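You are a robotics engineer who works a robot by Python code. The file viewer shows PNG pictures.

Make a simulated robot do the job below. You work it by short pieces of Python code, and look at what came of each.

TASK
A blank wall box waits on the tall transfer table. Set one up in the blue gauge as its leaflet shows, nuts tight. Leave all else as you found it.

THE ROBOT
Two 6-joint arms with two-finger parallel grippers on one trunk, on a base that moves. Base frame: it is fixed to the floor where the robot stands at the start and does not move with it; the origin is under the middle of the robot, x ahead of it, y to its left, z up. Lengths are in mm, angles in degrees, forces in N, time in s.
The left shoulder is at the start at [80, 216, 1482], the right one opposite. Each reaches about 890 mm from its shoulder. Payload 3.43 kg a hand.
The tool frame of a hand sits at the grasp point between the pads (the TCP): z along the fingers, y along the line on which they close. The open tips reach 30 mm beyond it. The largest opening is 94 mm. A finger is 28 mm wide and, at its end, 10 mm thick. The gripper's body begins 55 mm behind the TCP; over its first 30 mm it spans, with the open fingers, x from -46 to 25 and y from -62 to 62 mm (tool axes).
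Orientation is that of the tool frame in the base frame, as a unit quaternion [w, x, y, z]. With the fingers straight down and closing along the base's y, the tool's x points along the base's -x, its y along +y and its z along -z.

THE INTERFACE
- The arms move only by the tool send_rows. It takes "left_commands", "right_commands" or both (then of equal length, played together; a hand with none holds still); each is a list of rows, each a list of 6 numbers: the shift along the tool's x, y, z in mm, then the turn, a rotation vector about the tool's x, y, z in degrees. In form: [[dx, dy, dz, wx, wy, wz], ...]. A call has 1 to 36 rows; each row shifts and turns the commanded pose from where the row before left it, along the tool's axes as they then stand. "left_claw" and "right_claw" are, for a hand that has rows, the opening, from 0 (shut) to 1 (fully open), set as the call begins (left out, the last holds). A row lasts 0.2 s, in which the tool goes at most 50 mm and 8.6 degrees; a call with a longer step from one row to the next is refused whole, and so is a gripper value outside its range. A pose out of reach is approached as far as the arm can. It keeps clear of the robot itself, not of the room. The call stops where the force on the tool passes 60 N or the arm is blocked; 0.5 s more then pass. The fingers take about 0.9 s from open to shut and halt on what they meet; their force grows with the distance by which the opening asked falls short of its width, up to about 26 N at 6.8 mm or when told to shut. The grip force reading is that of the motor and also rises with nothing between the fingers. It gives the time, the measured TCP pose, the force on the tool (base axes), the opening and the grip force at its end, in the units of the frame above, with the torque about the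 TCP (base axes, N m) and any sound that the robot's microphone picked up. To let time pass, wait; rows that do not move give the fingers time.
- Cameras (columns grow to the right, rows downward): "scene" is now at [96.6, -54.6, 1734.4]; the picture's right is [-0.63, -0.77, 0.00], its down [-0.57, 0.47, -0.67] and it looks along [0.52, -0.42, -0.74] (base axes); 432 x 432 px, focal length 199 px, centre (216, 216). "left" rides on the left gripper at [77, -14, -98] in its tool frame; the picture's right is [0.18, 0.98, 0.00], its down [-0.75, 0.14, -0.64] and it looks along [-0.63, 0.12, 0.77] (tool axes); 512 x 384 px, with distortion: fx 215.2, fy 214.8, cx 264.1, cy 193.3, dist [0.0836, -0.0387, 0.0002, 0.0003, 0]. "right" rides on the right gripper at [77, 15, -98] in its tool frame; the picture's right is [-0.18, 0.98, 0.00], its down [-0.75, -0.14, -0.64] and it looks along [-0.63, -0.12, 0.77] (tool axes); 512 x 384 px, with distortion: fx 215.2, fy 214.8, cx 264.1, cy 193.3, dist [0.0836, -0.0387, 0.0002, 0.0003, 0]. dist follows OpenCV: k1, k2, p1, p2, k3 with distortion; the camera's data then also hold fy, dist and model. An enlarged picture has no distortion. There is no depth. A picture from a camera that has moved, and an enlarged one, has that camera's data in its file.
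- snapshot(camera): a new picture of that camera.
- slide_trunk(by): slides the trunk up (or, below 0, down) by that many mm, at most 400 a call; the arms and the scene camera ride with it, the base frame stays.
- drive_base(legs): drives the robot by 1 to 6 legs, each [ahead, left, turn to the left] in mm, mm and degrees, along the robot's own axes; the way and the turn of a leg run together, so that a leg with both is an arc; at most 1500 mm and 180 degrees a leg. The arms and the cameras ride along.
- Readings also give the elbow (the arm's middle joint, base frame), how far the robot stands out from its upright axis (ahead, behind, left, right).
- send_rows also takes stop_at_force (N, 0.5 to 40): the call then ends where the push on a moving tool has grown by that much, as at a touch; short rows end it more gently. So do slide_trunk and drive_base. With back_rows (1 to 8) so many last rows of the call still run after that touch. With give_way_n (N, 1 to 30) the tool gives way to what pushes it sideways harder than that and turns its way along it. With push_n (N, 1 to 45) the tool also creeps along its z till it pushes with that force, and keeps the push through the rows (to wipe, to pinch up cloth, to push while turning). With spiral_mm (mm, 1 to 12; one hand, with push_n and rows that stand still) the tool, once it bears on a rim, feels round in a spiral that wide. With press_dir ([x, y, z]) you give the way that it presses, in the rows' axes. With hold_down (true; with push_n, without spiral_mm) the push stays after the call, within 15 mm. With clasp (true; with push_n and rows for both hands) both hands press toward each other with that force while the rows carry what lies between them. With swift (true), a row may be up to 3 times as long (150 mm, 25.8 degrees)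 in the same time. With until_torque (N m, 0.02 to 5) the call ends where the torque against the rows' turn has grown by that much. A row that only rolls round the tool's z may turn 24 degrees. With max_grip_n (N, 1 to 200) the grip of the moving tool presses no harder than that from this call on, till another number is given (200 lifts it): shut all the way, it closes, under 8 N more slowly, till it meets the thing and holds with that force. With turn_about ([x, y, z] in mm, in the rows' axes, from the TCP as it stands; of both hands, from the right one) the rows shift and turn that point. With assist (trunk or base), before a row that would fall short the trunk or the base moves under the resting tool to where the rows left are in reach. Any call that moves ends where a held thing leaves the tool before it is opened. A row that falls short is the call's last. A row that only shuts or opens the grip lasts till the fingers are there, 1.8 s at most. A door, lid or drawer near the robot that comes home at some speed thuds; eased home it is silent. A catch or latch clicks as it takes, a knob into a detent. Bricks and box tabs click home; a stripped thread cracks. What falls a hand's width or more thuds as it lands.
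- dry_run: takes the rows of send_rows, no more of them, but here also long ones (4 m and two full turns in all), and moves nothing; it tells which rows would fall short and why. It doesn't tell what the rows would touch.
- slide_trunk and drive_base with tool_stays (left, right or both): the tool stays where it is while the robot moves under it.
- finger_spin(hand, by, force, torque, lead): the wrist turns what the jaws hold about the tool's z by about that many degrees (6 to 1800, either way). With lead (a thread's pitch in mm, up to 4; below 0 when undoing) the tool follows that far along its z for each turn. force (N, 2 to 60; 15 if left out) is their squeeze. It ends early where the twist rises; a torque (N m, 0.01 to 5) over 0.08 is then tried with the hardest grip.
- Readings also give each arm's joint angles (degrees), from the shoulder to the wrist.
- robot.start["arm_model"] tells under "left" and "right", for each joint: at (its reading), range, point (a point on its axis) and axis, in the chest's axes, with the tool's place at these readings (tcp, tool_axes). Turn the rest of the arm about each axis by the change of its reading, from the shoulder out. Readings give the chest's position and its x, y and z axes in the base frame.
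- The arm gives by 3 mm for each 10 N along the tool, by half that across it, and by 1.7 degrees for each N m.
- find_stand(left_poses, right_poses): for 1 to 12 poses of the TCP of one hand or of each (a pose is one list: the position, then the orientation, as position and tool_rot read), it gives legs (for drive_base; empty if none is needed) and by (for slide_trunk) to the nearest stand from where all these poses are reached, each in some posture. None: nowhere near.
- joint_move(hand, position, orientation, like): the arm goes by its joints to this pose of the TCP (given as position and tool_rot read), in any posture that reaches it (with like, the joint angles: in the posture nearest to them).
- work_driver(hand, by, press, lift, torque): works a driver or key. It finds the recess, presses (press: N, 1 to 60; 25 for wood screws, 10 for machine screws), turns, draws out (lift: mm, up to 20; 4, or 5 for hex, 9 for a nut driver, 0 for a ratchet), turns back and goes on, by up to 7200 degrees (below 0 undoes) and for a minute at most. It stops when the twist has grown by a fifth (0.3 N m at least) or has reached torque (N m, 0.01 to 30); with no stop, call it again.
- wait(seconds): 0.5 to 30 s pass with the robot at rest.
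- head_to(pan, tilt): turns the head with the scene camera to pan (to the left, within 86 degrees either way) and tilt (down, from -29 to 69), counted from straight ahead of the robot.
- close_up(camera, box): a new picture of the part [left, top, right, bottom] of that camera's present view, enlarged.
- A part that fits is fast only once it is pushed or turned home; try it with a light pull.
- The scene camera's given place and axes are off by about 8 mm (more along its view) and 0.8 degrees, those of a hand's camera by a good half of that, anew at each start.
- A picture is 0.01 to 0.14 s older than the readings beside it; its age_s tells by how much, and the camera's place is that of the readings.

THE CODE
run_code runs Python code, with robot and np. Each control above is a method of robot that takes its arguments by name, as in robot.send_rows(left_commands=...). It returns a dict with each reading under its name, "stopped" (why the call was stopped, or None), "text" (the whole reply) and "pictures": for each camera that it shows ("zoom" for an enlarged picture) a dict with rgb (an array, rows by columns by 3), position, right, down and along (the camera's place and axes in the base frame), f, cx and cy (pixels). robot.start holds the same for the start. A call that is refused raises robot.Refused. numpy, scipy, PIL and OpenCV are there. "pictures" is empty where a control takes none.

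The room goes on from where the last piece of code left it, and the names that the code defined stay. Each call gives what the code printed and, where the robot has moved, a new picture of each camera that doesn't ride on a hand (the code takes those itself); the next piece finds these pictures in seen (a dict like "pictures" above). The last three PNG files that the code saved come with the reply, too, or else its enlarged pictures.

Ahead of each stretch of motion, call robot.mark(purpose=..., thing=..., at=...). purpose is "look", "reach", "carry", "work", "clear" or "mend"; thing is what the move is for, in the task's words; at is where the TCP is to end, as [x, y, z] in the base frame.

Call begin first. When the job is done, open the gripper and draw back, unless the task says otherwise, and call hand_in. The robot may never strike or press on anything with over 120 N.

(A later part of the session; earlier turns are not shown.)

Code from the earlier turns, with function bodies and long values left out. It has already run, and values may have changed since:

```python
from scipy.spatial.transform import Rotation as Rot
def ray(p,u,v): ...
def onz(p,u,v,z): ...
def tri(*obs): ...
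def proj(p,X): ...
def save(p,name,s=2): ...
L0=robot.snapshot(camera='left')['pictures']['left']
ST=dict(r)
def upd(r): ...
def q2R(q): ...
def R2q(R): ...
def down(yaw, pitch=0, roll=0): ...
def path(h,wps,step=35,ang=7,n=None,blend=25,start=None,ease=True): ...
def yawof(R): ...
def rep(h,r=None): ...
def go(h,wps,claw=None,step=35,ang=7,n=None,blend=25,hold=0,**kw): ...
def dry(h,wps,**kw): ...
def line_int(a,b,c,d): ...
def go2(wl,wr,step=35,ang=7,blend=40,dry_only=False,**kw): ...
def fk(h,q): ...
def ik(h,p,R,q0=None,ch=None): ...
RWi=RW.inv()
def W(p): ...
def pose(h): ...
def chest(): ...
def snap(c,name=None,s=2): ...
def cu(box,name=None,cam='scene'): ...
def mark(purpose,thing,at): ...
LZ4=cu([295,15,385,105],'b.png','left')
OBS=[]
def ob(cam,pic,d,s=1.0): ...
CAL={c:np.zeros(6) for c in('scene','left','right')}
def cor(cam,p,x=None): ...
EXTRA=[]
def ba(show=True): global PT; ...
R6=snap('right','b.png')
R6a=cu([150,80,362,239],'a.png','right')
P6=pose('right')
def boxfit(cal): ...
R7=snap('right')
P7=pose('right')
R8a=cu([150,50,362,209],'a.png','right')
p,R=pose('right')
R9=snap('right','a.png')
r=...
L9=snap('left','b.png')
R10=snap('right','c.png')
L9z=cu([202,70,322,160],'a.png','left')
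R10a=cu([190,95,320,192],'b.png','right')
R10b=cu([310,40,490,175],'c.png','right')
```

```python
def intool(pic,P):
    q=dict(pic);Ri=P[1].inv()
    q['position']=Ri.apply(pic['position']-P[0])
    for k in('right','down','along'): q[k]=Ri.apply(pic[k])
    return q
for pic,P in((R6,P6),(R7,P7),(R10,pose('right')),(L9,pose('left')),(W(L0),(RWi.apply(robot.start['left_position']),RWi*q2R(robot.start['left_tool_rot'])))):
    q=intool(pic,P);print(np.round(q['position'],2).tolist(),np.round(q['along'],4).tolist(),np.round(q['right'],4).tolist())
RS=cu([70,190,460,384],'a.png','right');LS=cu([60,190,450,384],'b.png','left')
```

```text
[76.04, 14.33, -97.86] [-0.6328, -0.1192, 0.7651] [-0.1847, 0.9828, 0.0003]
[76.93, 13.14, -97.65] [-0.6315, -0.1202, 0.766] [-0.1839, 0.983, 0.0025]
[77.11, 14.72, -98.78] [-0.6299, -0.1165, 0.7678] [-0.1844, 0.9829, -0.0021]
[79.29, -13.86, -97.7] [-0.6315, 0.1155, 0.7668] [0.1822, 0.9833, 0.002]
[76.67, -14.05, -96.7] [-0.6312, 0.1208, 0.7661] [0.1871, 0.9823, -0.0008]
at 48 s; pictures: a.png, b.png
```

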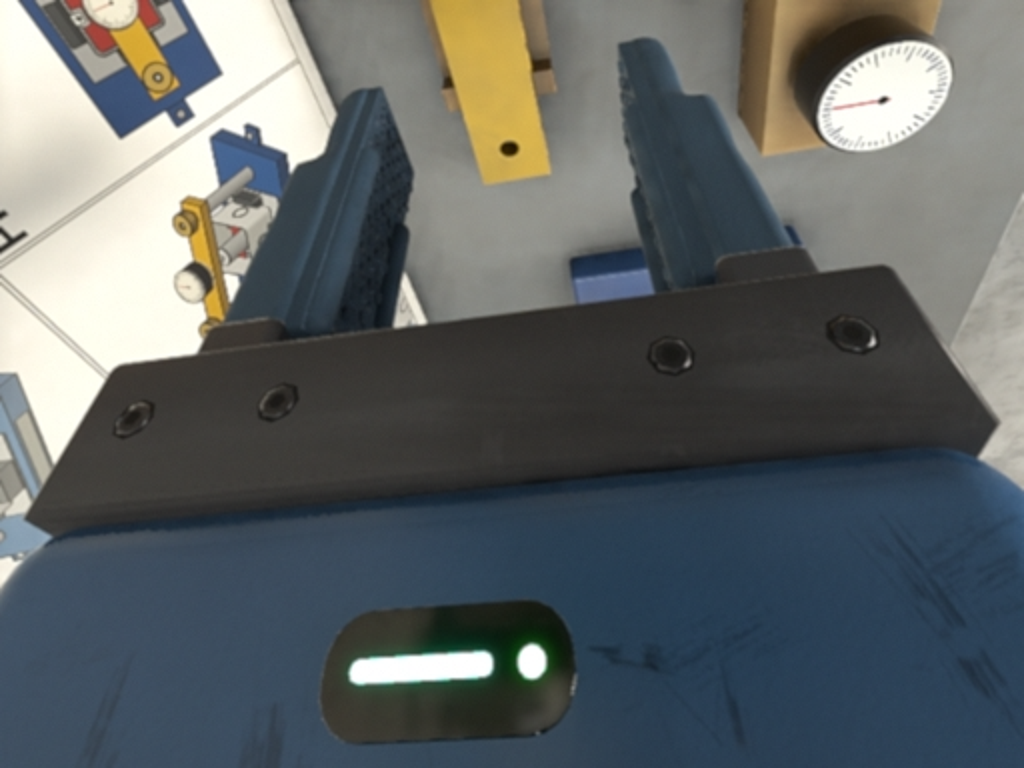

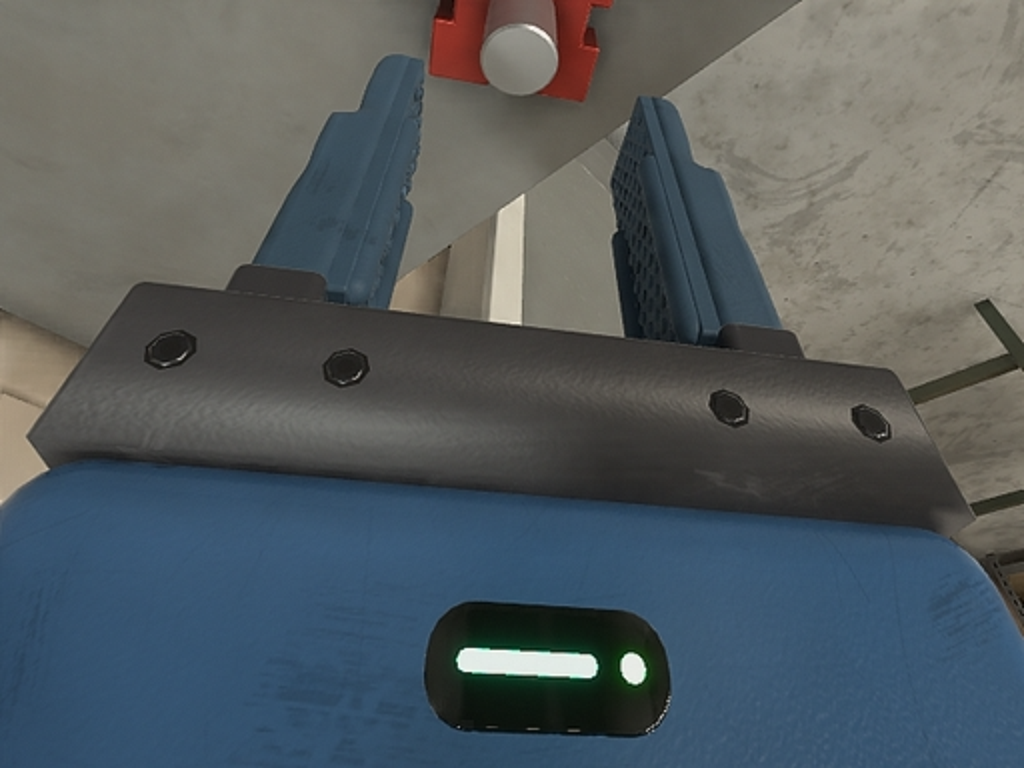

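```python
NOM={}
for h,s in(('right',1),('left',-1)):
    al=np.array([-0.6314,-0.1186*s,0.7663]);al/=np.linalg.norm(al);ri=np.array([-0.1846*s,0.9828,0]);ri-=al*(ri@al);ri/=np.linalg.norm(ri)
    NOM[h]=dict(position=np.array([77,14.5*s,-98.]),right=ri,down=np.cross(al,ri),along=al)
def T(h,pic):
    q=dict(pic);q.update(NOM[h]);q['W']=True;return q
def tp(h,pic):
    M=np.stack([pic[k] for k in('right','down','along')],1);N=np.stack([NOM[h][k] for k in('right','down','along')],1)
    R=Rot.from_matrix(M@N.T);return pic['position']-R.apply(NOM[h]['position']),R
P6=tp('right',R6a)
OBS[:]=[o for o in OBS if o[2] not in('hole','lugN','lugF','pinF','pinL','pinN','pinR','scr','N1','N2','tNL')]
ob('right',T('right',RS),dict(k1=(133,418),k2=(277.5,402),k3=(671,356),k4=(852,333.5),c1=(26,517),c2=(999,422)),.5)
ob('left',T('left',LS),dict(k1=(170,349),k2=(345,368),k3=(729,408),k4=(872,423),c1=(27,435),c2=(975,517)),.5)
ob('left',L9z,dict(plug=(473,587),q1=(234,86),q2=(819,206),q3=(681,715),q4=(189,631)),1.2)
ob('left',LZ4,dict(plug=(483,627),q1=(262,353),q2=(662,217),q3=(696,516),q4=(349,607)),1.2)
ob('right',R10a,dict(hM=(460,113),hL=(581.5,608)),1);ob('right',R10b,dict(n1=(659,185),dial=(547,644)),1)
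ob('right',R9,dict(sL=(752,266),pNL=(624,68),pNR=(409,120),bL=(749,154),bR=(343,240),hL=(269,379),hM=(169,395),hR=(77,411),lf=(622,391)),.6)
def onplane(p,u,v,n,d):
    o,r_=ray(p,u,v);n=np.array(n,float);return o+r_*(d-o@n)/(r_@n)
def tips(cal):
    a=cor('right',T('right',R10a),cal['right']);b=cor('left',T('left',L9z),cal['left'])
    return onz(a,208/2,429/2,30),onz(a,897/2,302/2,30),onz(b,170/2,581/2,30),onz(b,850/2,697/2,30)
def e_sym(cal,P):
    m=np.array([1,-1,1]);a,b,c_,d=tips(cal)
    return np.r_[(P['k1']*m-P['k4'])/.2,(P['k2']*m-P['k3'])/.2,(P['c1']*m-P['c2'])/.3,(a*m-b)[:2]/.3,(c_*m-d)[:2]/.3,(a[0]-c_[0])/.3,((b[1]-a[1]-56.3)-(d[1]-c_[1]-52.0))/.4]
EXTRA[2:]=[e_sym,lambda cal,P:np.r_[[(P['q%d'%i][2]-P['q1'][2])/.3 for i in(2,3,4)],((P['q1']+P['q2']+P['q3']+P['q4'])/4-P['plug'])[:2]/.3,(np.linalg.norm(P['sL']-P['sR'])-np.linalg.norm(P['hL']-P['hR']))/.2,((P['hL']+P['hR'])/2-P['hM'])/.2,(P['n1'][2]-P['n2'][2])/.2]]
ba();print(tips(CAL),boxfit(CAL['right']))
```

```text
Traceback (most recent call last):
  File "code39", line 27, in <module>
    ba();print(tips(CAL),boxfit(CAL['right']))
    ~~^^
  File "code26", line 39, in ba
    s=least_squares(f,np.r_[np.concatenate([CAL[c] for c in cs]),np.ravel(X0)],loss='soft_l1',f_scale=2)
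  File "code26", line 37, in f
    for e in EXTRA: r+=list(np.atleast_1d(e(cal,P)))
                                          ~^^^^^^^
  File "code31", line 17, in <lambda>
    EXTRA[:]=[lambda cal,P:[(P['sL'][2]-P['sR'][2])/.2,(P['pNL'][2]-P['pNR'][2])/.2,(P['pNL'][2]-P['pFL'][2])/.2,(P['hL'][2]-P['hR'][2])/.2,(P['lugN'][2]-P['lugF'][2])/.2,(P['bL'][2]-P['bR'][2])/.2,*((P['sL']+P['sR']-P['pFL']-P['pNR'])[:2]/.4)],
                                                                                                                                             ~^^^^^^^^
KeyError: 'lugN'
at 48 s; pictures: none, as the robot has not moved
```

```python
EXTRA[0]=lambda cal,P:[(P['sL'][2]-P['sR'][2])/.2,(P['pNL'][2]-P['pNR'][2])/.2,(P['pNL'][2]-P['pFL'][2])/.2,(P['hL'][2]-P['hR'][2])/.2,(P['bL'][2]-P['bR'][2])/.2,*((P['sL']+P['sR']-P['pFL']-P['pNR'])[:2]/.4)]
ba();print(tips(CAL),boxfit(CAL['right']))
Q=np.array([PT['q%d'%i] for i in(1,2,3,4)]);print([np.linalg.norm(Q[i]-Q[(i+1)%4]).round(1) for i in range(4)],[np.degrees(np.arctan2(*(Q[(i+1)%4]-Q[i])[[1,0]])).round(1) for i in range(4)])
print('tool from cams',tp('left',L9)[0],tp('right',R10)[0],tp('right',R8a)[0])
```

```text
scene [-3.49, 0.6, 3.82, 1.02, -0.33, -0.01]
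left [3.57, -0.92, -3.31, 0.23, -0.01, 0.03]
right [0.46, 0.32, -1.22, -0.05, -0.1, 0.34]
{'bL': array([1521.8,  123.1,  857.2]), 'bR': array([1517.2, -121.4,  857.2]), 'c1': array([ 23.4, -47.4, -72.6]), 'c2': array([ 23.5,  47.5, -72.6]), 'dial': array([1455.1, -228.9,  913.9]), 'gFL': array([1584.7,  108.3,  868.6]), 'gFR': array([1579.7, -110.1,  868.7]), 'hL': array([1594.8, -213.2,  877.5]), 'hM': array([1593.4, -291.4,  877.5]), 'hR': array([1592.1, -369.6,  877.5]), 'k1': array([ 24.4, -39.5, -62.8]), 'k2': array([ 23.9, -21.9, -62.6]), 'k3': array([ 23.9,  21.9, -62.6]), 'k4': array([ 24.4,  39.5, -62.8]), 'lf': array([1685.8,   42.2,  853. ]), 'n1': array([1446.3, -294.8,  902.4]), 'n2': array([1455.1, -352.1,  902.4]), 'pFL': array([1575.1,   54.3,  870.2]), 'pNL': array([1466.5,   55.9,  870.2]), 'pNR': array([1464.6,  -51.9,  870.2]), 'plug': array([1569.5,  377.1,  914.6]), 'q1': array([1563.2,  331.1,  872.9]), 'q2': array([1523.3,  383.6,  872.9]), 'q3': array([1575.9,  423.2,  872.9]), 'q4': array([1615.6,  370.5,  872.9]), 'sL': array([1521.3,   79.4,  979.8]), 'sR': array([1518.4,  -77.1,  979.8]), 'tFL': array([-957.5,   23.3,  984. ])}
big [('right', 'sR', array([1. , 2.3]))] rms 0.46793849577510666
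(array([ 14.3, -29.1,  30. ]), array([14.6, 28.9, 30. ]), array([ 14.1, -26.7,  30. ]), array([14.1, 26.7, 30. ])) (array([ 5. ,  0.2, -7.2]), array([0.1, 0.6, 0.1]))
[np.float64(65.9), np.float64(65.9), np.float64(66.0), np.float64(65.6)] [np.float64(127.3), np.float64(37.0), np.float64(-53.0), np.float64(-143.1)]
tool from cams [1564.4  374.4  992.9] [1580.1 -284.7  998.2] [1513.5    0.6  927.4]
at 48 s; pictures: none, as the robot has not moved
```

```python
def pose(h):
    return tp(h,snap(h))
mark('reach','red plug',[1569.5,377.1,916])
r=go('left',[([1569.5,377.1,960],down(37.1)),([1569.5,377.1,916],None)],step=22,blend=10)
L11=snap('left','a.png')
```

```text
left t 49.1 stop None p [1570.2  376.5  913.8] yaw 37.4 z [-0.003, 0.0, -1.0] F [-0.2, -0.1, -0.8] T [-0.03, -0.01, -0.01] w 52.0 g 0.0 j [16.5, 39.2, 0.0, 38.5, -0.1, -77.8, 20.0]
  >> left joints allow a turn about the tool's z of: [190.0, -150.0]
at 49 s; pictures: scene, a.png
```

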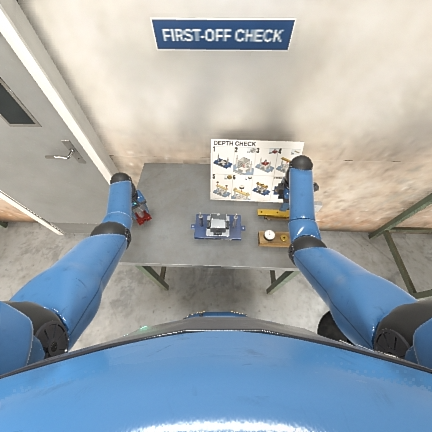

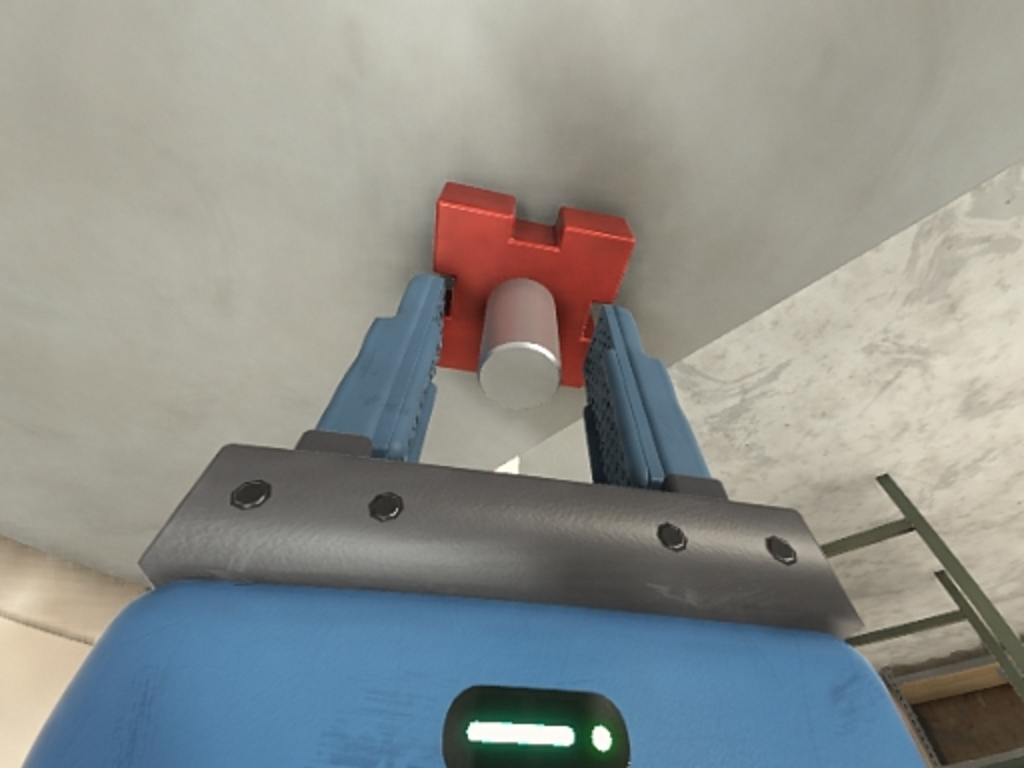

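```python
r=upd(robot.send_rows(left_commands=[[0]*6],left_claw=0));rep('left',r)
c=(PT['sL']+PT['sR'])/2
WP=[([1569,372,960],down(36)),([1550,180,1057],down(8)),([1524,25,1057],down(-1.2)),([1520,1.2,1030],down(-1.2))]
d=dry('left',WP,blend=30)
if 'fall short' not in d['text'] and ST['left_gripper_width']>15:
    mark('carry','red plug',[1520,1.2,934])
    r=go('left',WP,blend=30)
    L12=snap('left','a.png');L12z=cu([175,60,360,199],'b.png','left')
```

```text
left t 50.1 stop None p [1570.   376.9  914.2] yaw 37.4 z [-0.003, 0.0, -1.0] F [0.6, 0.1, 0.1] T [0.08, 0.01, -0.03] w 25.6 g 26.1 j [16.5, 39.2, 0.0, 38.6, -0.1, -77.8, 20.0]
  >> left_mean force: [0.41, 0.18, -0.1]
  >> right_mean force: [0.27, -0.12, 0.3]
  >> left joints allow a turn about the tool's z of: [190.0, -150.0]
15 every row is in reach
left t 54.2 stop None p [1516.     2.1 1028.2] yaw -1.3 z [0.0, 0.001, -1.0] F [-1.1, -0.3, -4.6] T [0.03, -0.01, 0.01] w 25.6 g 25.8 j [-24.2, 28.6, 0.0, 77.8, -0.1, -106.2, 22.0]
  >> left joints allow a turn about the tool's z of: [190.0, -150.0]
at 54 s; pictures: scene, a.png, b.png
```

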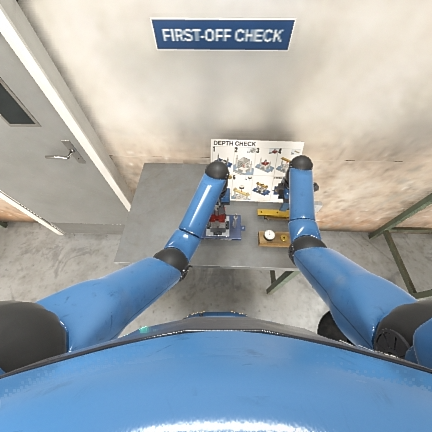

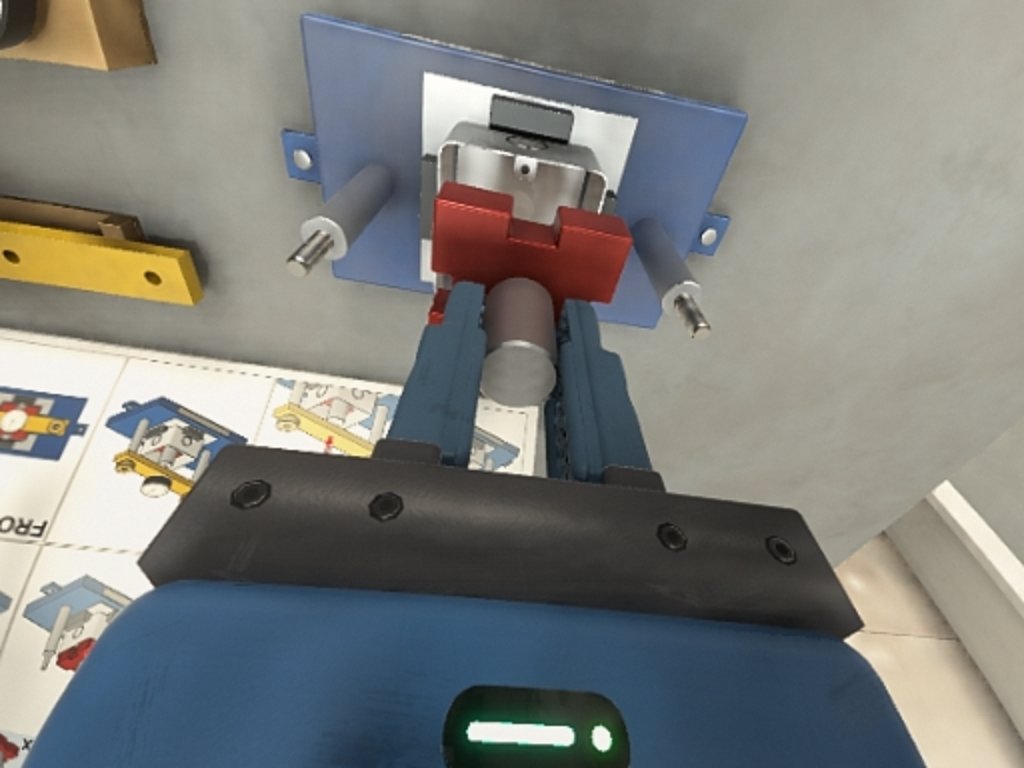

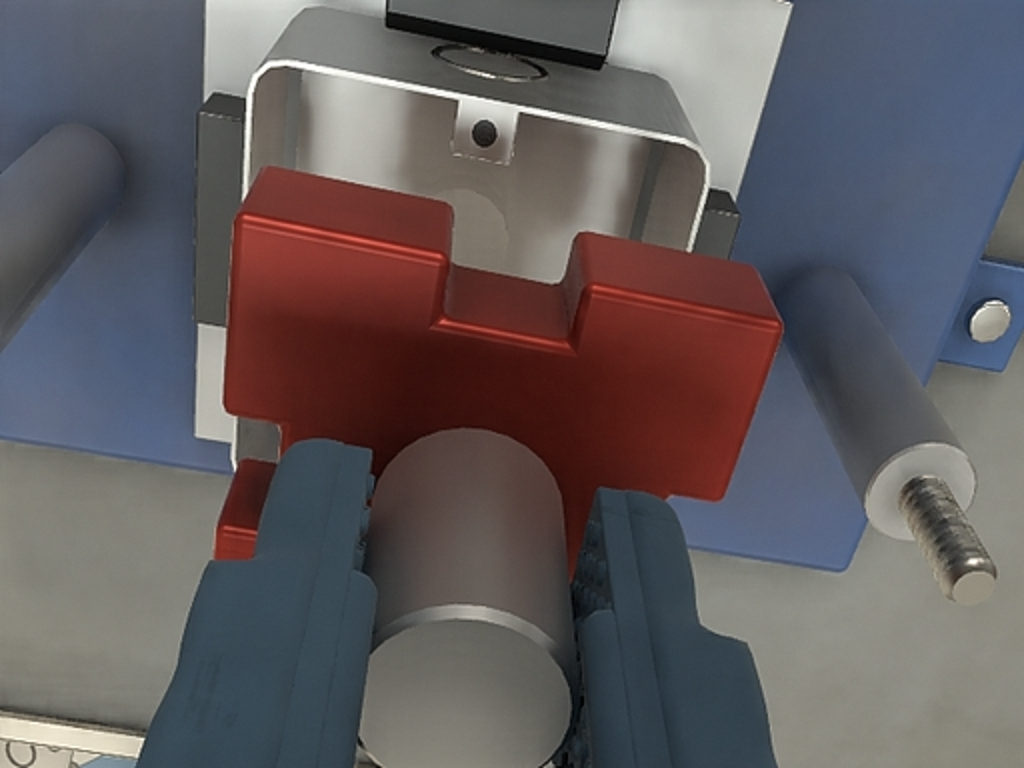

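```python
ob('left',L12z,dict(sL=(973,588),bL=(989,322),lN=(484,133)),1)
ob('left',L12,dict(sR=(296,269),bR=(302,160),pNR=(423,72),pNL=(639,118),hL=(152,277),gFL=(655,327)),.6)
ob('right',R9,dict(lN=(519,170)),.5)
ob('left',L11,dict(plug=(519,378),q1=(436.5,201),q2=(634,240)),.6)
ba()
p=cor('left',T('left',L12z));zt=914.2-PT['q1'][2]
a,b=onz(p,234/2,214/2,zt),onz(p,783/2,325/2,zt);print(a,b,np.linalg.norm(a-b),'yaw in tool',np.degrees(np.arctan2(b[0]-a[0],b[1]-a[1])))
print('bottom',onplane(p,265/2,166/2,[1,0,0],a[0]),onplane(p,752/2,264/2,[1,0,0],b[0]))
print('stem top',onz(cor('left',T('left',L12)),517/2,376/2,914.2-PT['plug'][2]))
p=cor('left',L12z);zb=920.2
print('box near',onz(p,290/2,60/2,zb),onz(p,680/2,136/2,zb),'right',onz(p,243/2,120/2,zb),'left',onz(p,706/2,210/2,zb))
p=cor('right',R9);print(onz(p,519/2,170/2,zb),onz(p,544/2,301/2,zb))
```

```text
scene [-3.13, 1.0, 3.8, 1.02, -0.33, -0.04]
left [3.57, -0.1, -3.13, 0.23, -0.04, 0.15]
right [0.62, 1.11, -1.1, 0.15, -0.16, 0.27]
{'bL': array([1521.2,  122.6,  857. ]), 'bR': array([1516.8, -121.7,  857. ]), 'c1': array([ 22.8, -47.4, -73. ]), 'c2': array([ 22.9,  47.4, -72.9]), 'dial': array([1455.1, -229.1,  913.7]), 'gFL': array([1584.4,  108.3,  867.9]), 'gFR': array([1579.1, -110.3,  868.3]), 'hL': array([1594.6, -213.3,  877.1]), 'hM': array([1593.3, -291.6,  877.2]), 'hR': array([1591.9, -370. ,  877.1]), 'k1': array([ 23.9, -39.4, -63.2]), 'k2': array([ 23.4, -21.8, -63. ]), 'k3': array([ 23.4,  21.8, -62.9]), 'k4': array([ 23.9,  39.4, -63.2]), 'lN': array([1487.5,   -0.4,  910.2]), 'lf': array([1685.8,   42.2,  852.2]), 'n1': array([1446.2, -295. ,  902.4]), 'n2': array([1454.8, -352.6,  902.4]), 'pFL': array([1574.8,   54. ,  869.9]), 'pNL': array([1466. ,   55.4,  869.9]), 'pNR': array([1464.3,  -52.4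,  869.9]), 'plug': array([1569.9,  377.3,  914.7]), 'q1': array([1563.2,  331.6,  873.8]), 'q2': array([1524. ,  383.6,  873.7]), 'q3': array([1576.4,  423.6,  873.8]), 'q4': array([1615.9,  370.9,  873.8]), 'sL': array([1521.3,   79.1,  979.6]), 'sR': array([1517.9,  -77.7,  979.6]), 'tFL': array([-956.7,   23.4,  984.4])}
big [('right', 'sR', array([0.7, 2.2])), ('left', 'sL', array([1.9, 2.2]))] rms 0.6349533112846947
[ 33.6 -32.1  40.4] [32.7 32.4 40.4] 64.47811564446424 yaw in tool -0.7810926101712008
bottom [ 33.6 -31.5  60.1] [32.7 32.2 61.5]
stem top [ 1.6 -0.1 -0.5]
box near [1479.5  -31.6  920.2] [1480.4   30.2  920.2] right [1489.1  -38.5  920.2] left [1490.7   37.3  920.2]
[1485.4    0.3  920.2] [1550.3   -1.1  920.2]
at 54 s; pictures: none, as the robot has not moved
```

```python
r=go('left',[([1518.2,-0.6,988],down(-0.2))],step=15)
L13z=cu([175,60,360,199],'a.png','left')
```

```text
left t 55.8 stop None p [1519.1   -2.4  989.8] yaw -0.6 z [-0.001, 0.001, -1.0] F [0.7, 0.0, -4.3] T [0.03, 0.0, 0.02] w 25.6 g 25.9 j [-24.4, 28.8, 0.0, 70.5, -0.1, -99.2, 23.1]
  >> left joints allow a turn about the tool's z of: [190.0, -140.0]
at 56 s; pictures: scene, a.png
```

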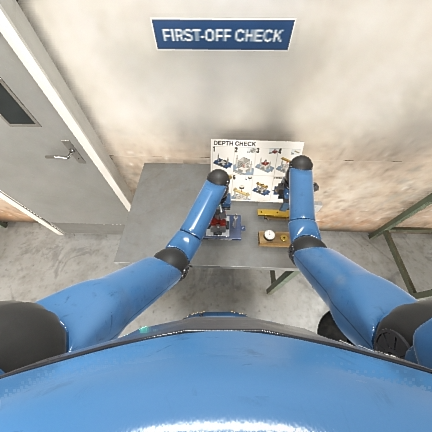

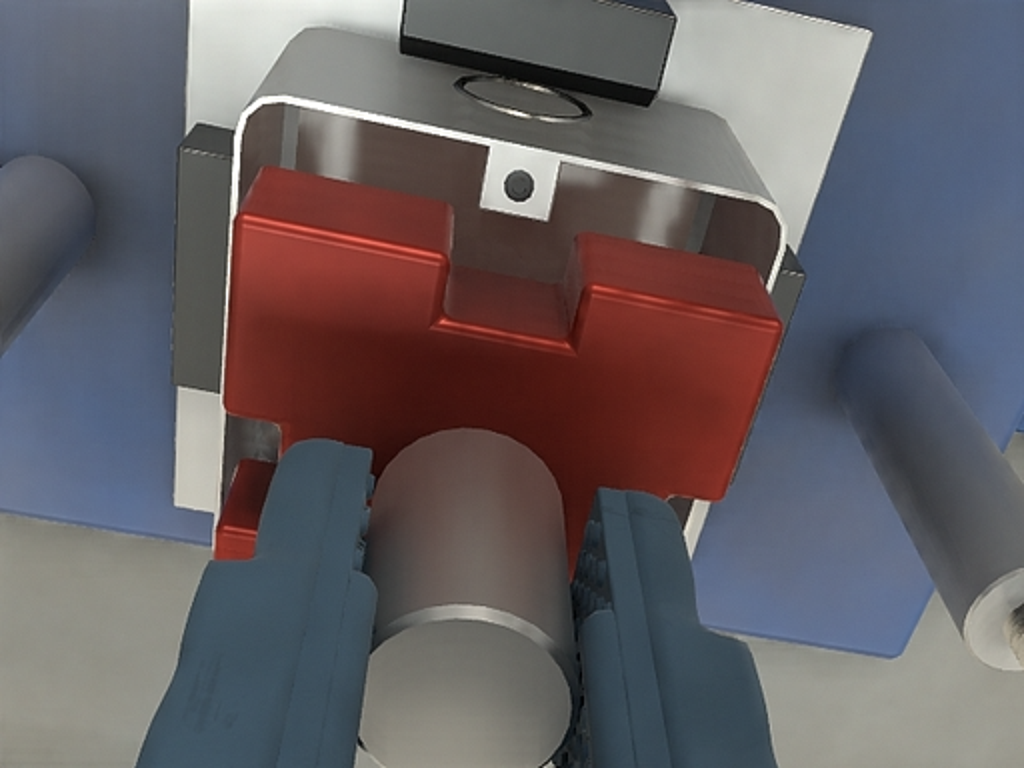

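```python
p=cor('left',L13z);P=tp('left',L13z)
print('box near',onz(p,290/2,96/2,zb),onz(p,740/2,189/2,zb),'right',onz(p,230/2,190/2,zb),'left',onz(p,786/2,255/2,zb),'lug',onz(p,519/2,185/2,zb),onz(p,480/2,208/2,zb),onz(p,548/2,221/2,zb))
print('plug',onz(p,234/2,214/2,P[0][2]-42),onz(p,783/2,325/2,P[0][2]-42),'notch',onz(p,443/2,318/2,P[0][2]-42),onz(p,570/2,344/2,P[0][2]-42))
```

```text
box near [1479.   -32.   920.2] [1479.9   27.8  920.2] right [1491.7  -39.1  920.2] left [1487.1   36.6  920.2] lug [1484.5   -1.3  920.2] [1488.2   -5.9  920.2] [1488.3    3.4  920.2]
plug [1485.7  -34.3  947.8] [1487.3   30.9  947.8] notch [1493.4   -9.4  947.8] [1493.9    6.2  947.8]
at 56 s; pictures: none, as the robot has not moved
```

```python
p,R=pose('left')
r=go('left',[([p[0]-1.7,p[1]+.5,984],down(-0.3)),([p[0]-1.7,p[1]+.5,927],None)],step=5,blend=0,stop_at_force=7)
L14z=cu([175,60,360,199],'a.png','left')
```

```text
left t 57.0 stop stopped in row 4 (left hand): the force on the tool changed by as much as was asked; the commanded pose now lies on the row's line, as far along as the tool got p [1520.5   -1.1  985.1] yaw -0.1 z [0.004, -0.002, -1.0] F [0.4, -0.4, -4.1] T [-0.04, 0.01, 0.04] w 25.6 g 26.5 j [-24.3, 28.4, 0.0, 70.4, 0.0, -98.5, 23.4]
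  >> left joints allow a turn about the tool's z of: [190.0, -140.0]
  >> stopped in row 4 (left hand): the force on the tool changed by as much as was asked; the commanded pose now lies on the row's line, as far along as the tool got
at 57 s; pictures: scene, a.png
```

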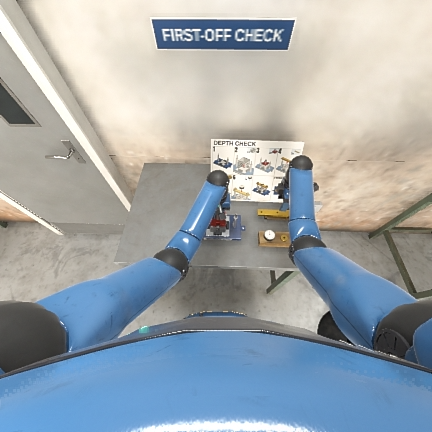

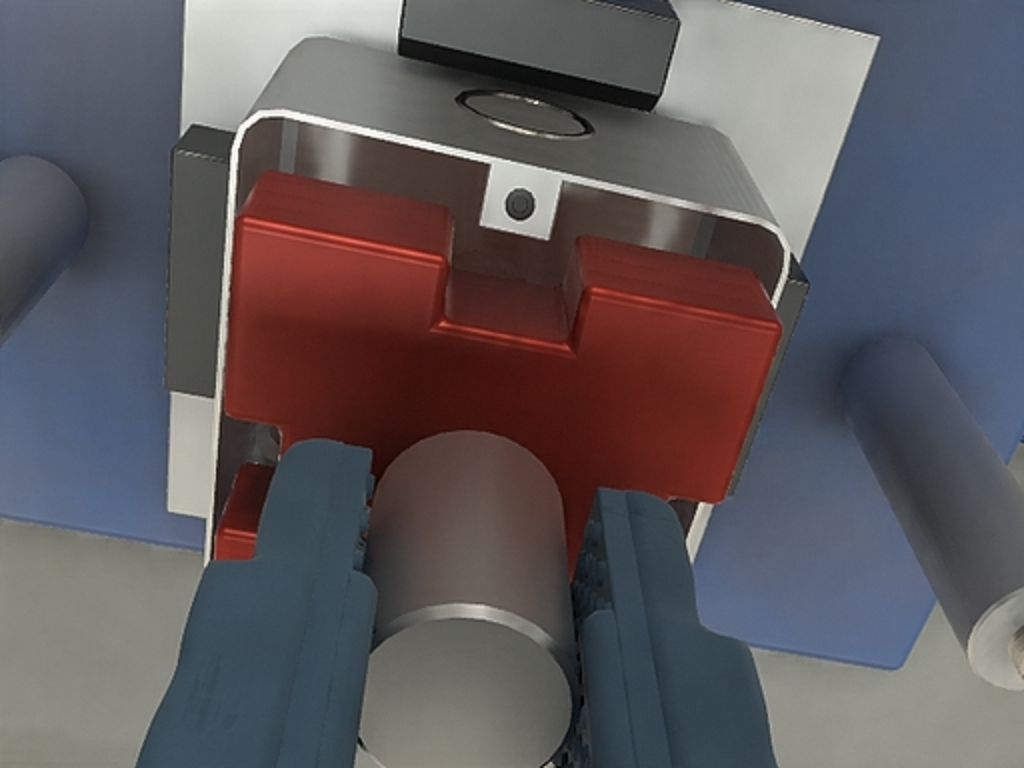

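```python
p=cor('left',L14z);P=tp('left',L14z)
for zb_ in (920.2,922):
    print('box near',onz(p,290/2,111/2,zb_),onz(p,745/2,210/2,zb_),'right',onz(p,226/2,200/2,zb_),'left',onz(p,791/2,275/2,zb_),'lug',onz(p,520/2,204/2,zb_),onz(p,480/2,226/2,zb_),onz(p,549/2,241/2,zb_))
print('plug',onz(p,234/2,216/2,P[0][2]-42),onz(p,783/2,327/2,P[0][2]-42),'bottom',onz(p,267/2,169/2,P[0][2]-63),onz(p,752/2,267/2,P[0][2]-63),'notch bottom',onz(p,452/2,267/2,P[0][2]-63))
G14=cu([196,196,244,244],'a.png')
```

```text
box near [1481.5  -30.6  920.2] [1482.6   28.8  920.2] right [1493.6  -38.   920.2] left [1489.5   37.5  920.2] lug [1487.1   -0.3  920.2] [1490.8   -4.9  920.2] [1491.1    4.4  920.2]
box near [1481.   -30.4  922. ] [1482.1   28.3  922. ] right [1493.   -37.7  922. ] left [1489.   37.  922.] lug [1486.6   -0.4  922. ] [1490.3   -5.   922. ] [1490.5    4.2  922. ]
plug [1487.8  -33.4  943.1] [1488.7   31.7  943.1] bottom [1488.3  -32.7  922.1] [1488.9   31.5  922.1] notch bottom [1496.1   -7.8  922.1]
at 57 s; pictures: a.png
```

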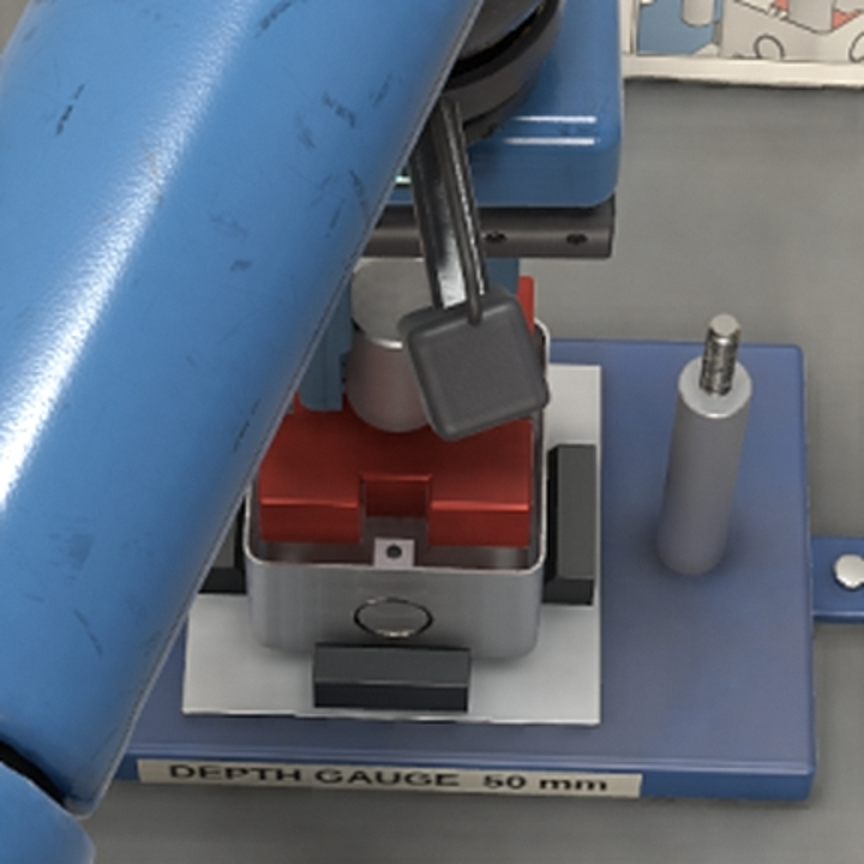

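```python
p,R=pose('left')
r=go('left',[(p+[-2.3,0,1.0],None)],n=1)
L15z=cu([175,60,360,199],'a.png','left')
```

```text
left t 57.6 stop None p [1516.3   -1.4  986.2] yaw -0.1 z [0.005, -0.004, -1.0] F [-0.3, 0.3, -3.4] T [0.03, 0.02, 0.02] w 25.6 g 25.7 j [-24.6, 28.0, 0.0, 71.1, 0.0, -98.9, 23.6]
  >> left joints allow a turn about the tool's z of: [190.0, -140.0]
at 58 s; pictures: scene, a.png
```

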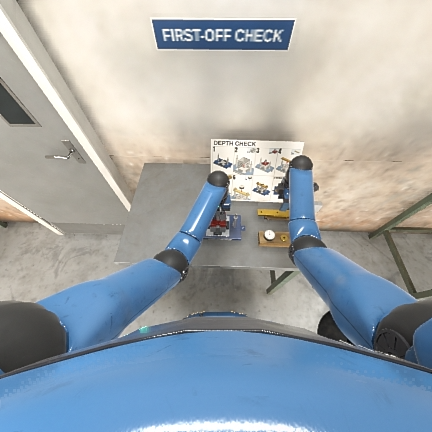

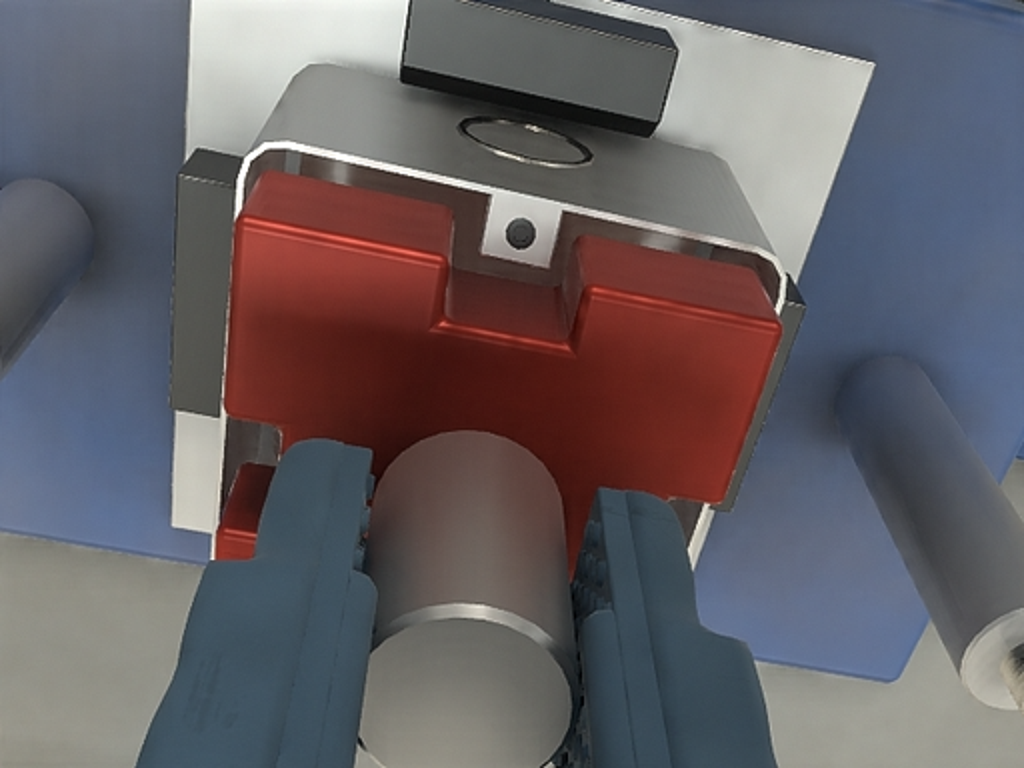

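```python
p,R=pose('left')
r=go('left',[([p[0],p[1]+.3,927],None)],step=5,blend=0,stop_at_force=8)
L16z=cu([175,60,360,199],'a.png','left')
```

```text
left t 60.7 stop stopped in row 13 (left hand): the force on the tool changed by as much as was asked; the commanded pose now lies on the row's line, as far along as the tool got p [1516.    -0.7  936. ] yaw -0.2 z [0.001, -0.0, -1.0] F [-0.3, -0.3, -3.8] T [-0.03, 0.0, -0.01] w 25.6 g 26.7 j [-24.5, 28.4, 0.0, 61.7, 0.0, -89.9, 23.5]
  >> left joints allow a turn about the tool's z of: [190.0, -140.0]
  >> stopped in row 13 (left hand): the force on the tool changed by as much as was asked; the commanded pose now lies on the row's line, as far along as the tool got
at 61 s; pictures: scene, a.png
```

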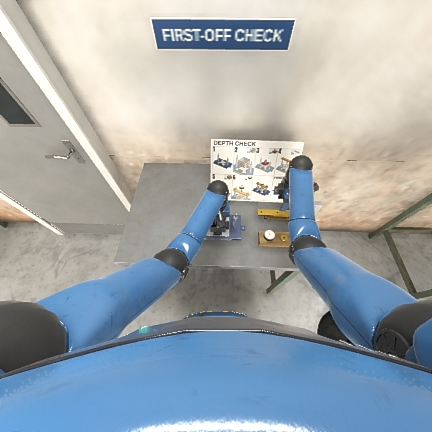

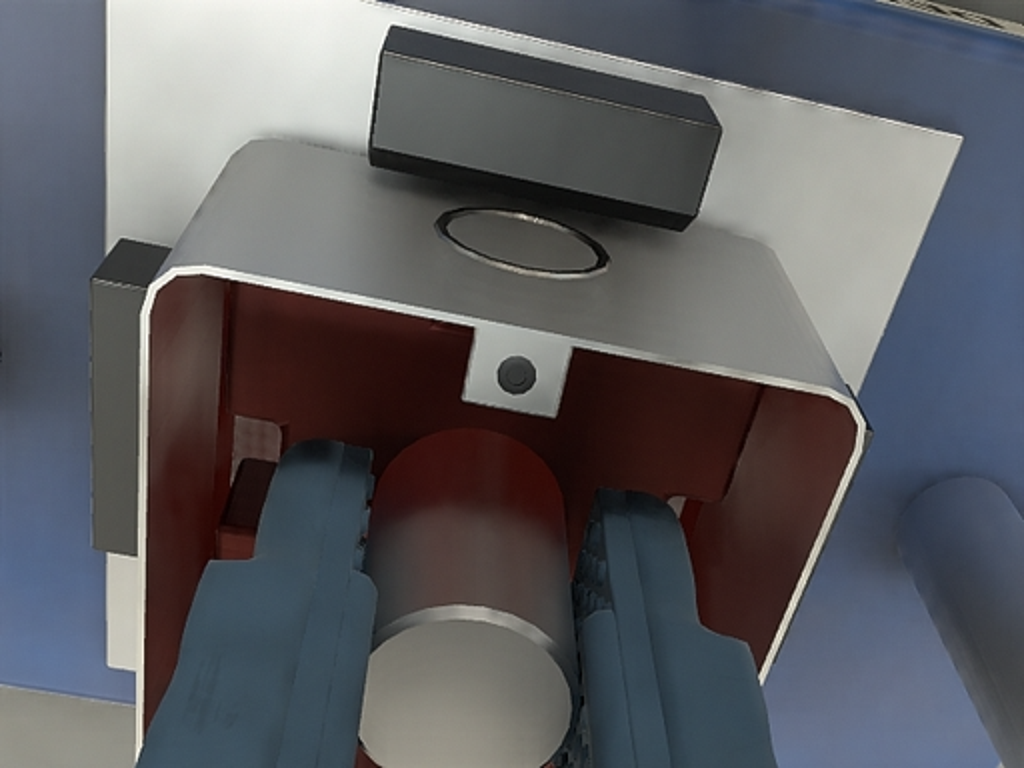

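```python
print(ik('left',[1510,205,1005],down(-75,30)))
mark('clear','red plug',[1510,205,1005])
r=upd(robot.send_rows(left_commands=[[0]*6],left_claw=0.37));rep('left',r)
p,R=pose('left')
WP=[(p+[0,0,110],None),([1512,110,1045],down(-35,12)),([1510,205,1005],down(-75,30))]
d=dry('left',WP,blend=25)
if 'fall short' not in d['text']:
    r=go('left',WP,blend=25)
    mark('reach','yellow bridge',[1593.3,-291.6,891])
    r=go('right',[([1593.3,-291.6,945],down(89)),([1593.3,-291.6,893],None)],step=22,blend=15)
    L17=snap('left','a.png');R17=snap('right','b.png');G17=cu([188,196,248,256],'c.png')
```

```text
(array([  10.9,   16.3,    0. ,   87.3,   30.5, -100.2,  -80.4]), 0.0)
left t 61.4 stop None p [1516.8    1.1  937.9] yaw -0.0 z [0.003, -0.003, -1.0] F [0.1, -0.5, -0.8] T [-0.01, 0.03, 0.02] w 34.7 g 0.1 j [-24.4, 28.4, 0.0, 61.8, 0.0, -89.9, 23.4]
  >> left_mean force: [-0.05, 0.32, -1.3]
  >> right_mean force: [0.0, 0.1, 0.07]
  >> left joints allow a turn about the tool's z of: [190.0, -140.0]
16 every row is in reach
left t 65.8 stop None p [1512.1  204.2 1004.1] yaw -75.0 z [0.135, -0.482, -0.865] F [0.3, -0.1, 0.5] T [-0.02, 0.0, -0.01] w 34.7 g 0.1 j [11.0, 16.8, 0.0, 86.4, 30.5, -99.6, -80.7]
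  >> left joints allow a turn about the tool's z of: [90.0, -250.0]
right t 67.4 stop None p [1593.1 -291.4  892.8] yaw 88.9 z [-0.001, -0.002, -1.0] F [0.7, -0.1, 0.4] T [-0.02, 0.02, 0.01] w 56.3 g 0.1 j [8.2, 39.3, 0.0, 34.2, 0.0, -73.5, -96.3]
  >> right joints allow a turn about the tool's z of: [260.0, -70.0]
at 67 s; pictures: scene, a.png, b.png, c.png
```

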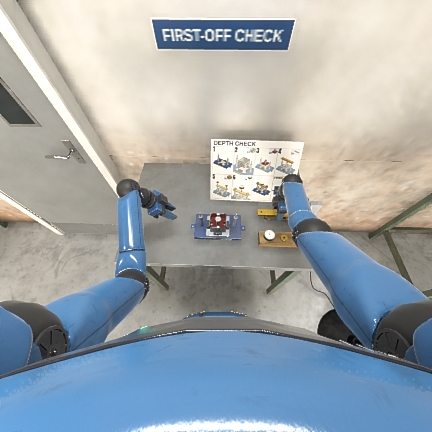

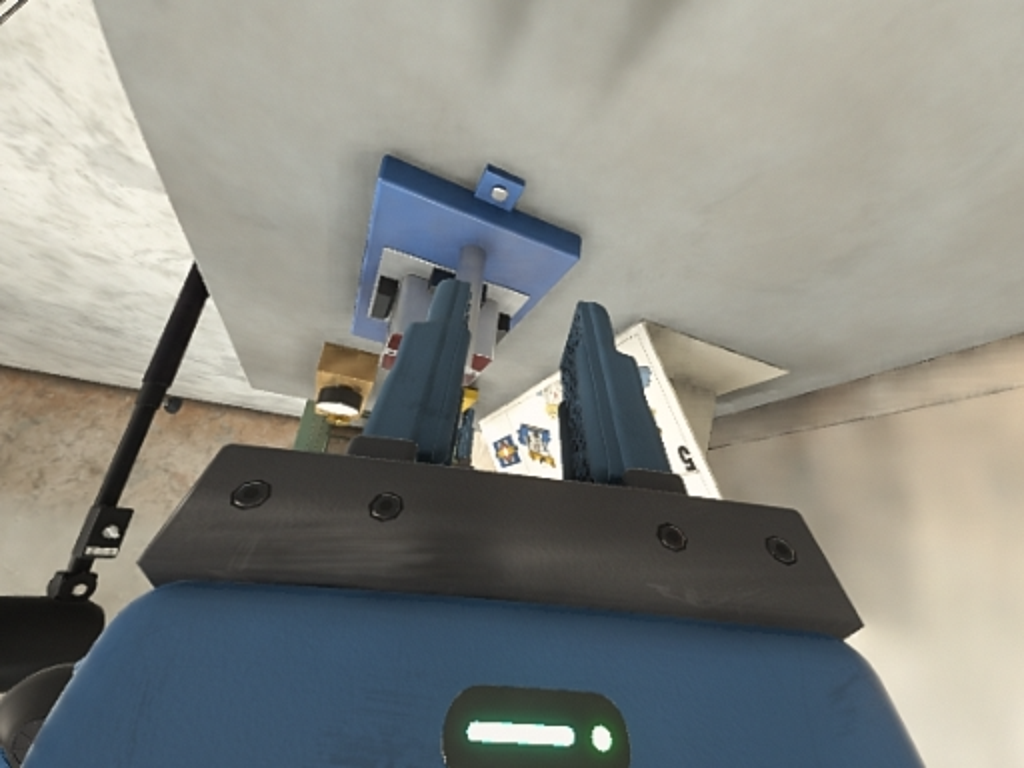

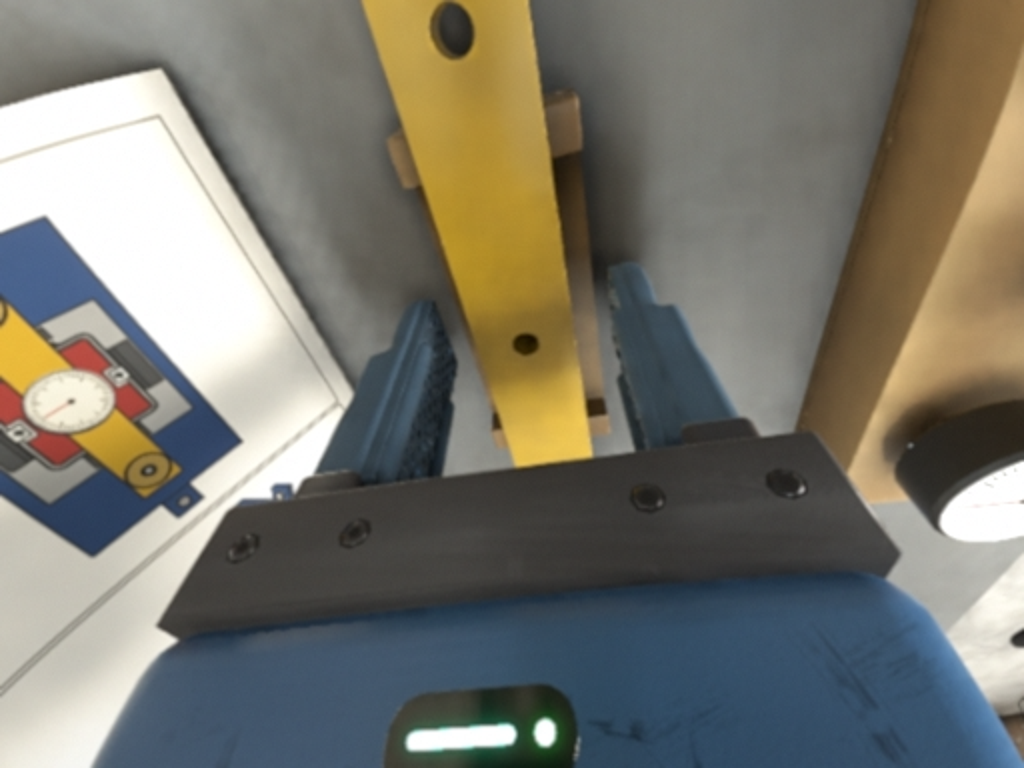

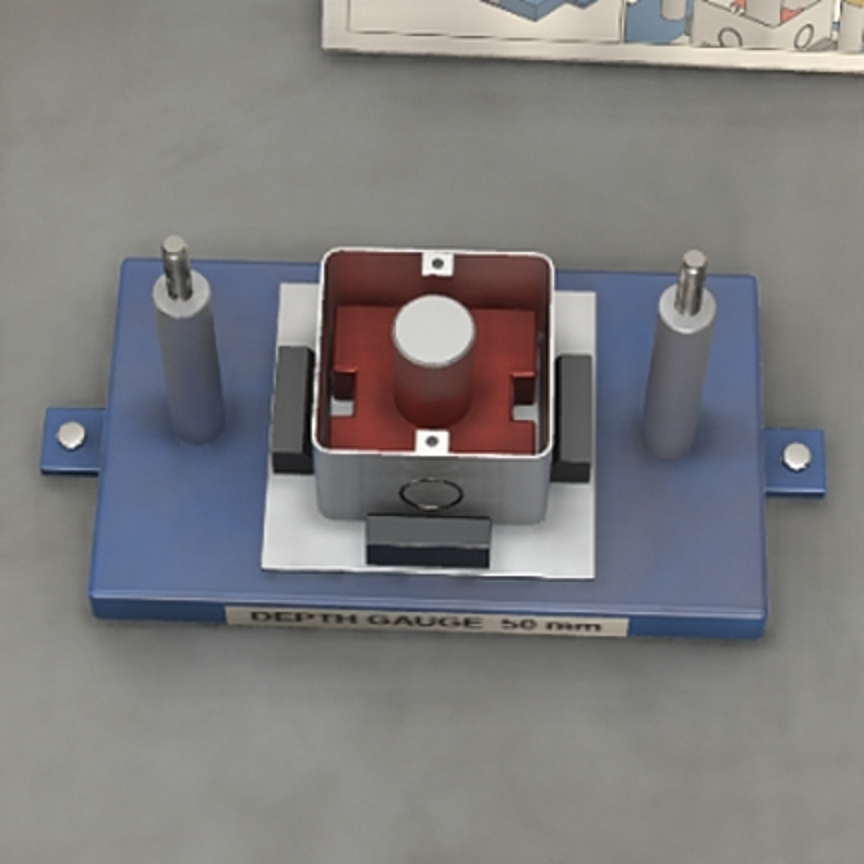

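```python
p=cor('right',T('right',R17))
for z in (15.6,18): 
    a,b=onz(p,526/2,344/2,z),onz(p,452/2,30/2,z);print(a,b,np.linalg.norm(a-b))
r=upd(robot.send_rows(right_commands=[[0]*6],right_claw=0,left_commands=[[0]*6],left_claw=1));rep('right',r)
R18=snap('right','a.png')
```

```text
[ 0.1 -0.4 15.6] [77.3 -0.3 15.6] 77.19973543930745
[-1.5 -0.7 18. ] [77.3 -0.7 18. ] 78.80864425010488
right t 69.2 stop None p [1591.3 -291.1  893.2] yaw 89.1 z [-0.0, -0.0, -1.0] F [-0.9, 0.0, 0.3] T [0.12, -0.01, 0.01] w 31.6 g 26.0 j [8.2, 38.8, 0.0, 35.0, -0.1, -73.9, -96.3]
  >> left_mean force: [-0.01, 0.04, 0.09]
  >> right_mean force: [-0.11, 0.0, -0.11]
  >> left joints allow a turn about the tool's z of: [90.0, -250.0]
  >> right joints allow a turn about the tool's z of: [260.0, -70.0]
at 69 s; pictures: scene, a.png
```

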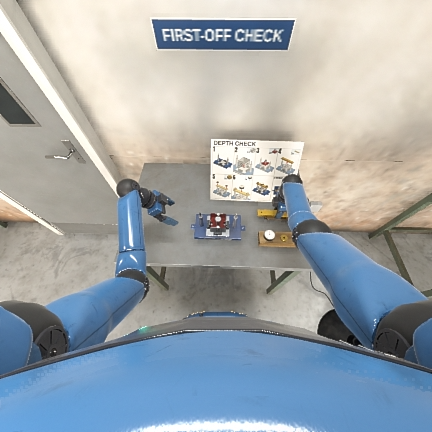

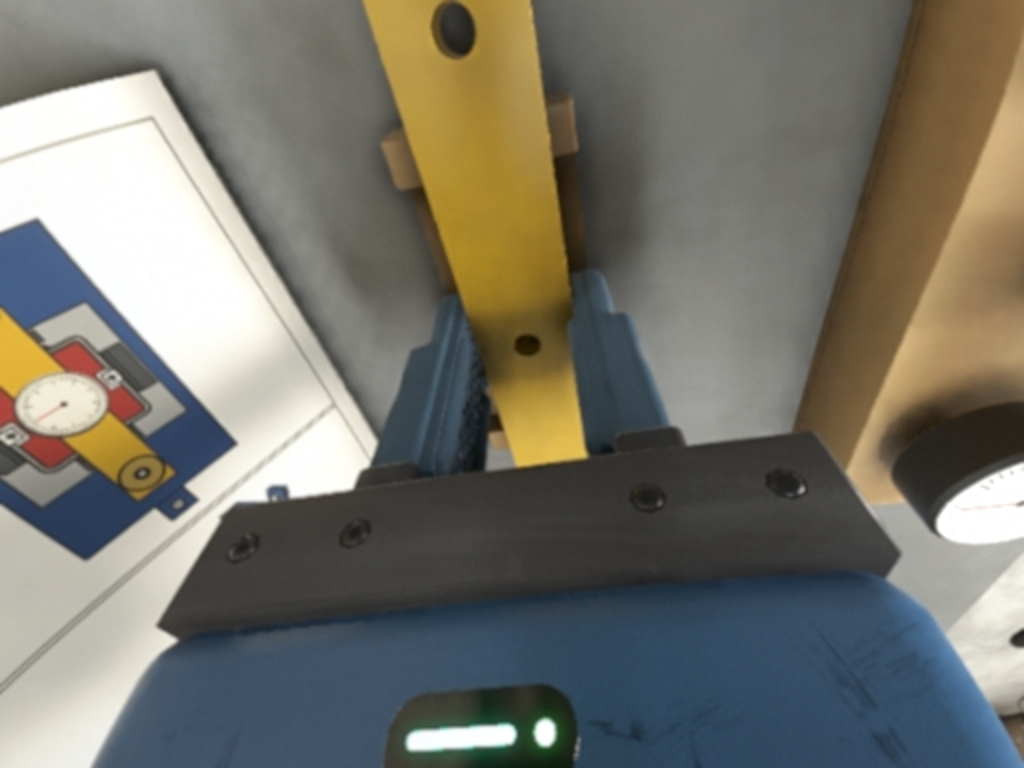

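```python
WP=[([1588,-289,960],None),([1555,-215,1035],None),([1524,-35,1035],down(88.8)),([1519,0.3,1022],down(88.8))]
d=dry('right',WP,blend=30)
if 'fall short' not in d['text']:
    mark('carry','yellow bridge',[1519,0.3,984])
    r=go('right',WP,blend=30,step=30)
    R19=snap('right','a.png');L19=snap('left');L19z=cu([190,150,300,232],'b.png','left');G19=cu([188,186,248,246],'c.png')
```

```text
13 every row is in reach
right t 72.7 stop None p [1519.2   -1.5 1023.6] yaw 89.0 z [-0.0, -0.0, -1.0] F [-0.4, 0.7, -5.5] T [-0.02, 0.0, 0.05] w 31.6 g 25.8 j [-24.0, 28.7, 0.0, 76.5, 0.0, -105.2, -64.1]
  >> right joints allow a turn about the tool's z of: [230.0, -100.0]
at 73 s; pictures: scene, a.png, b.png, c.png
```

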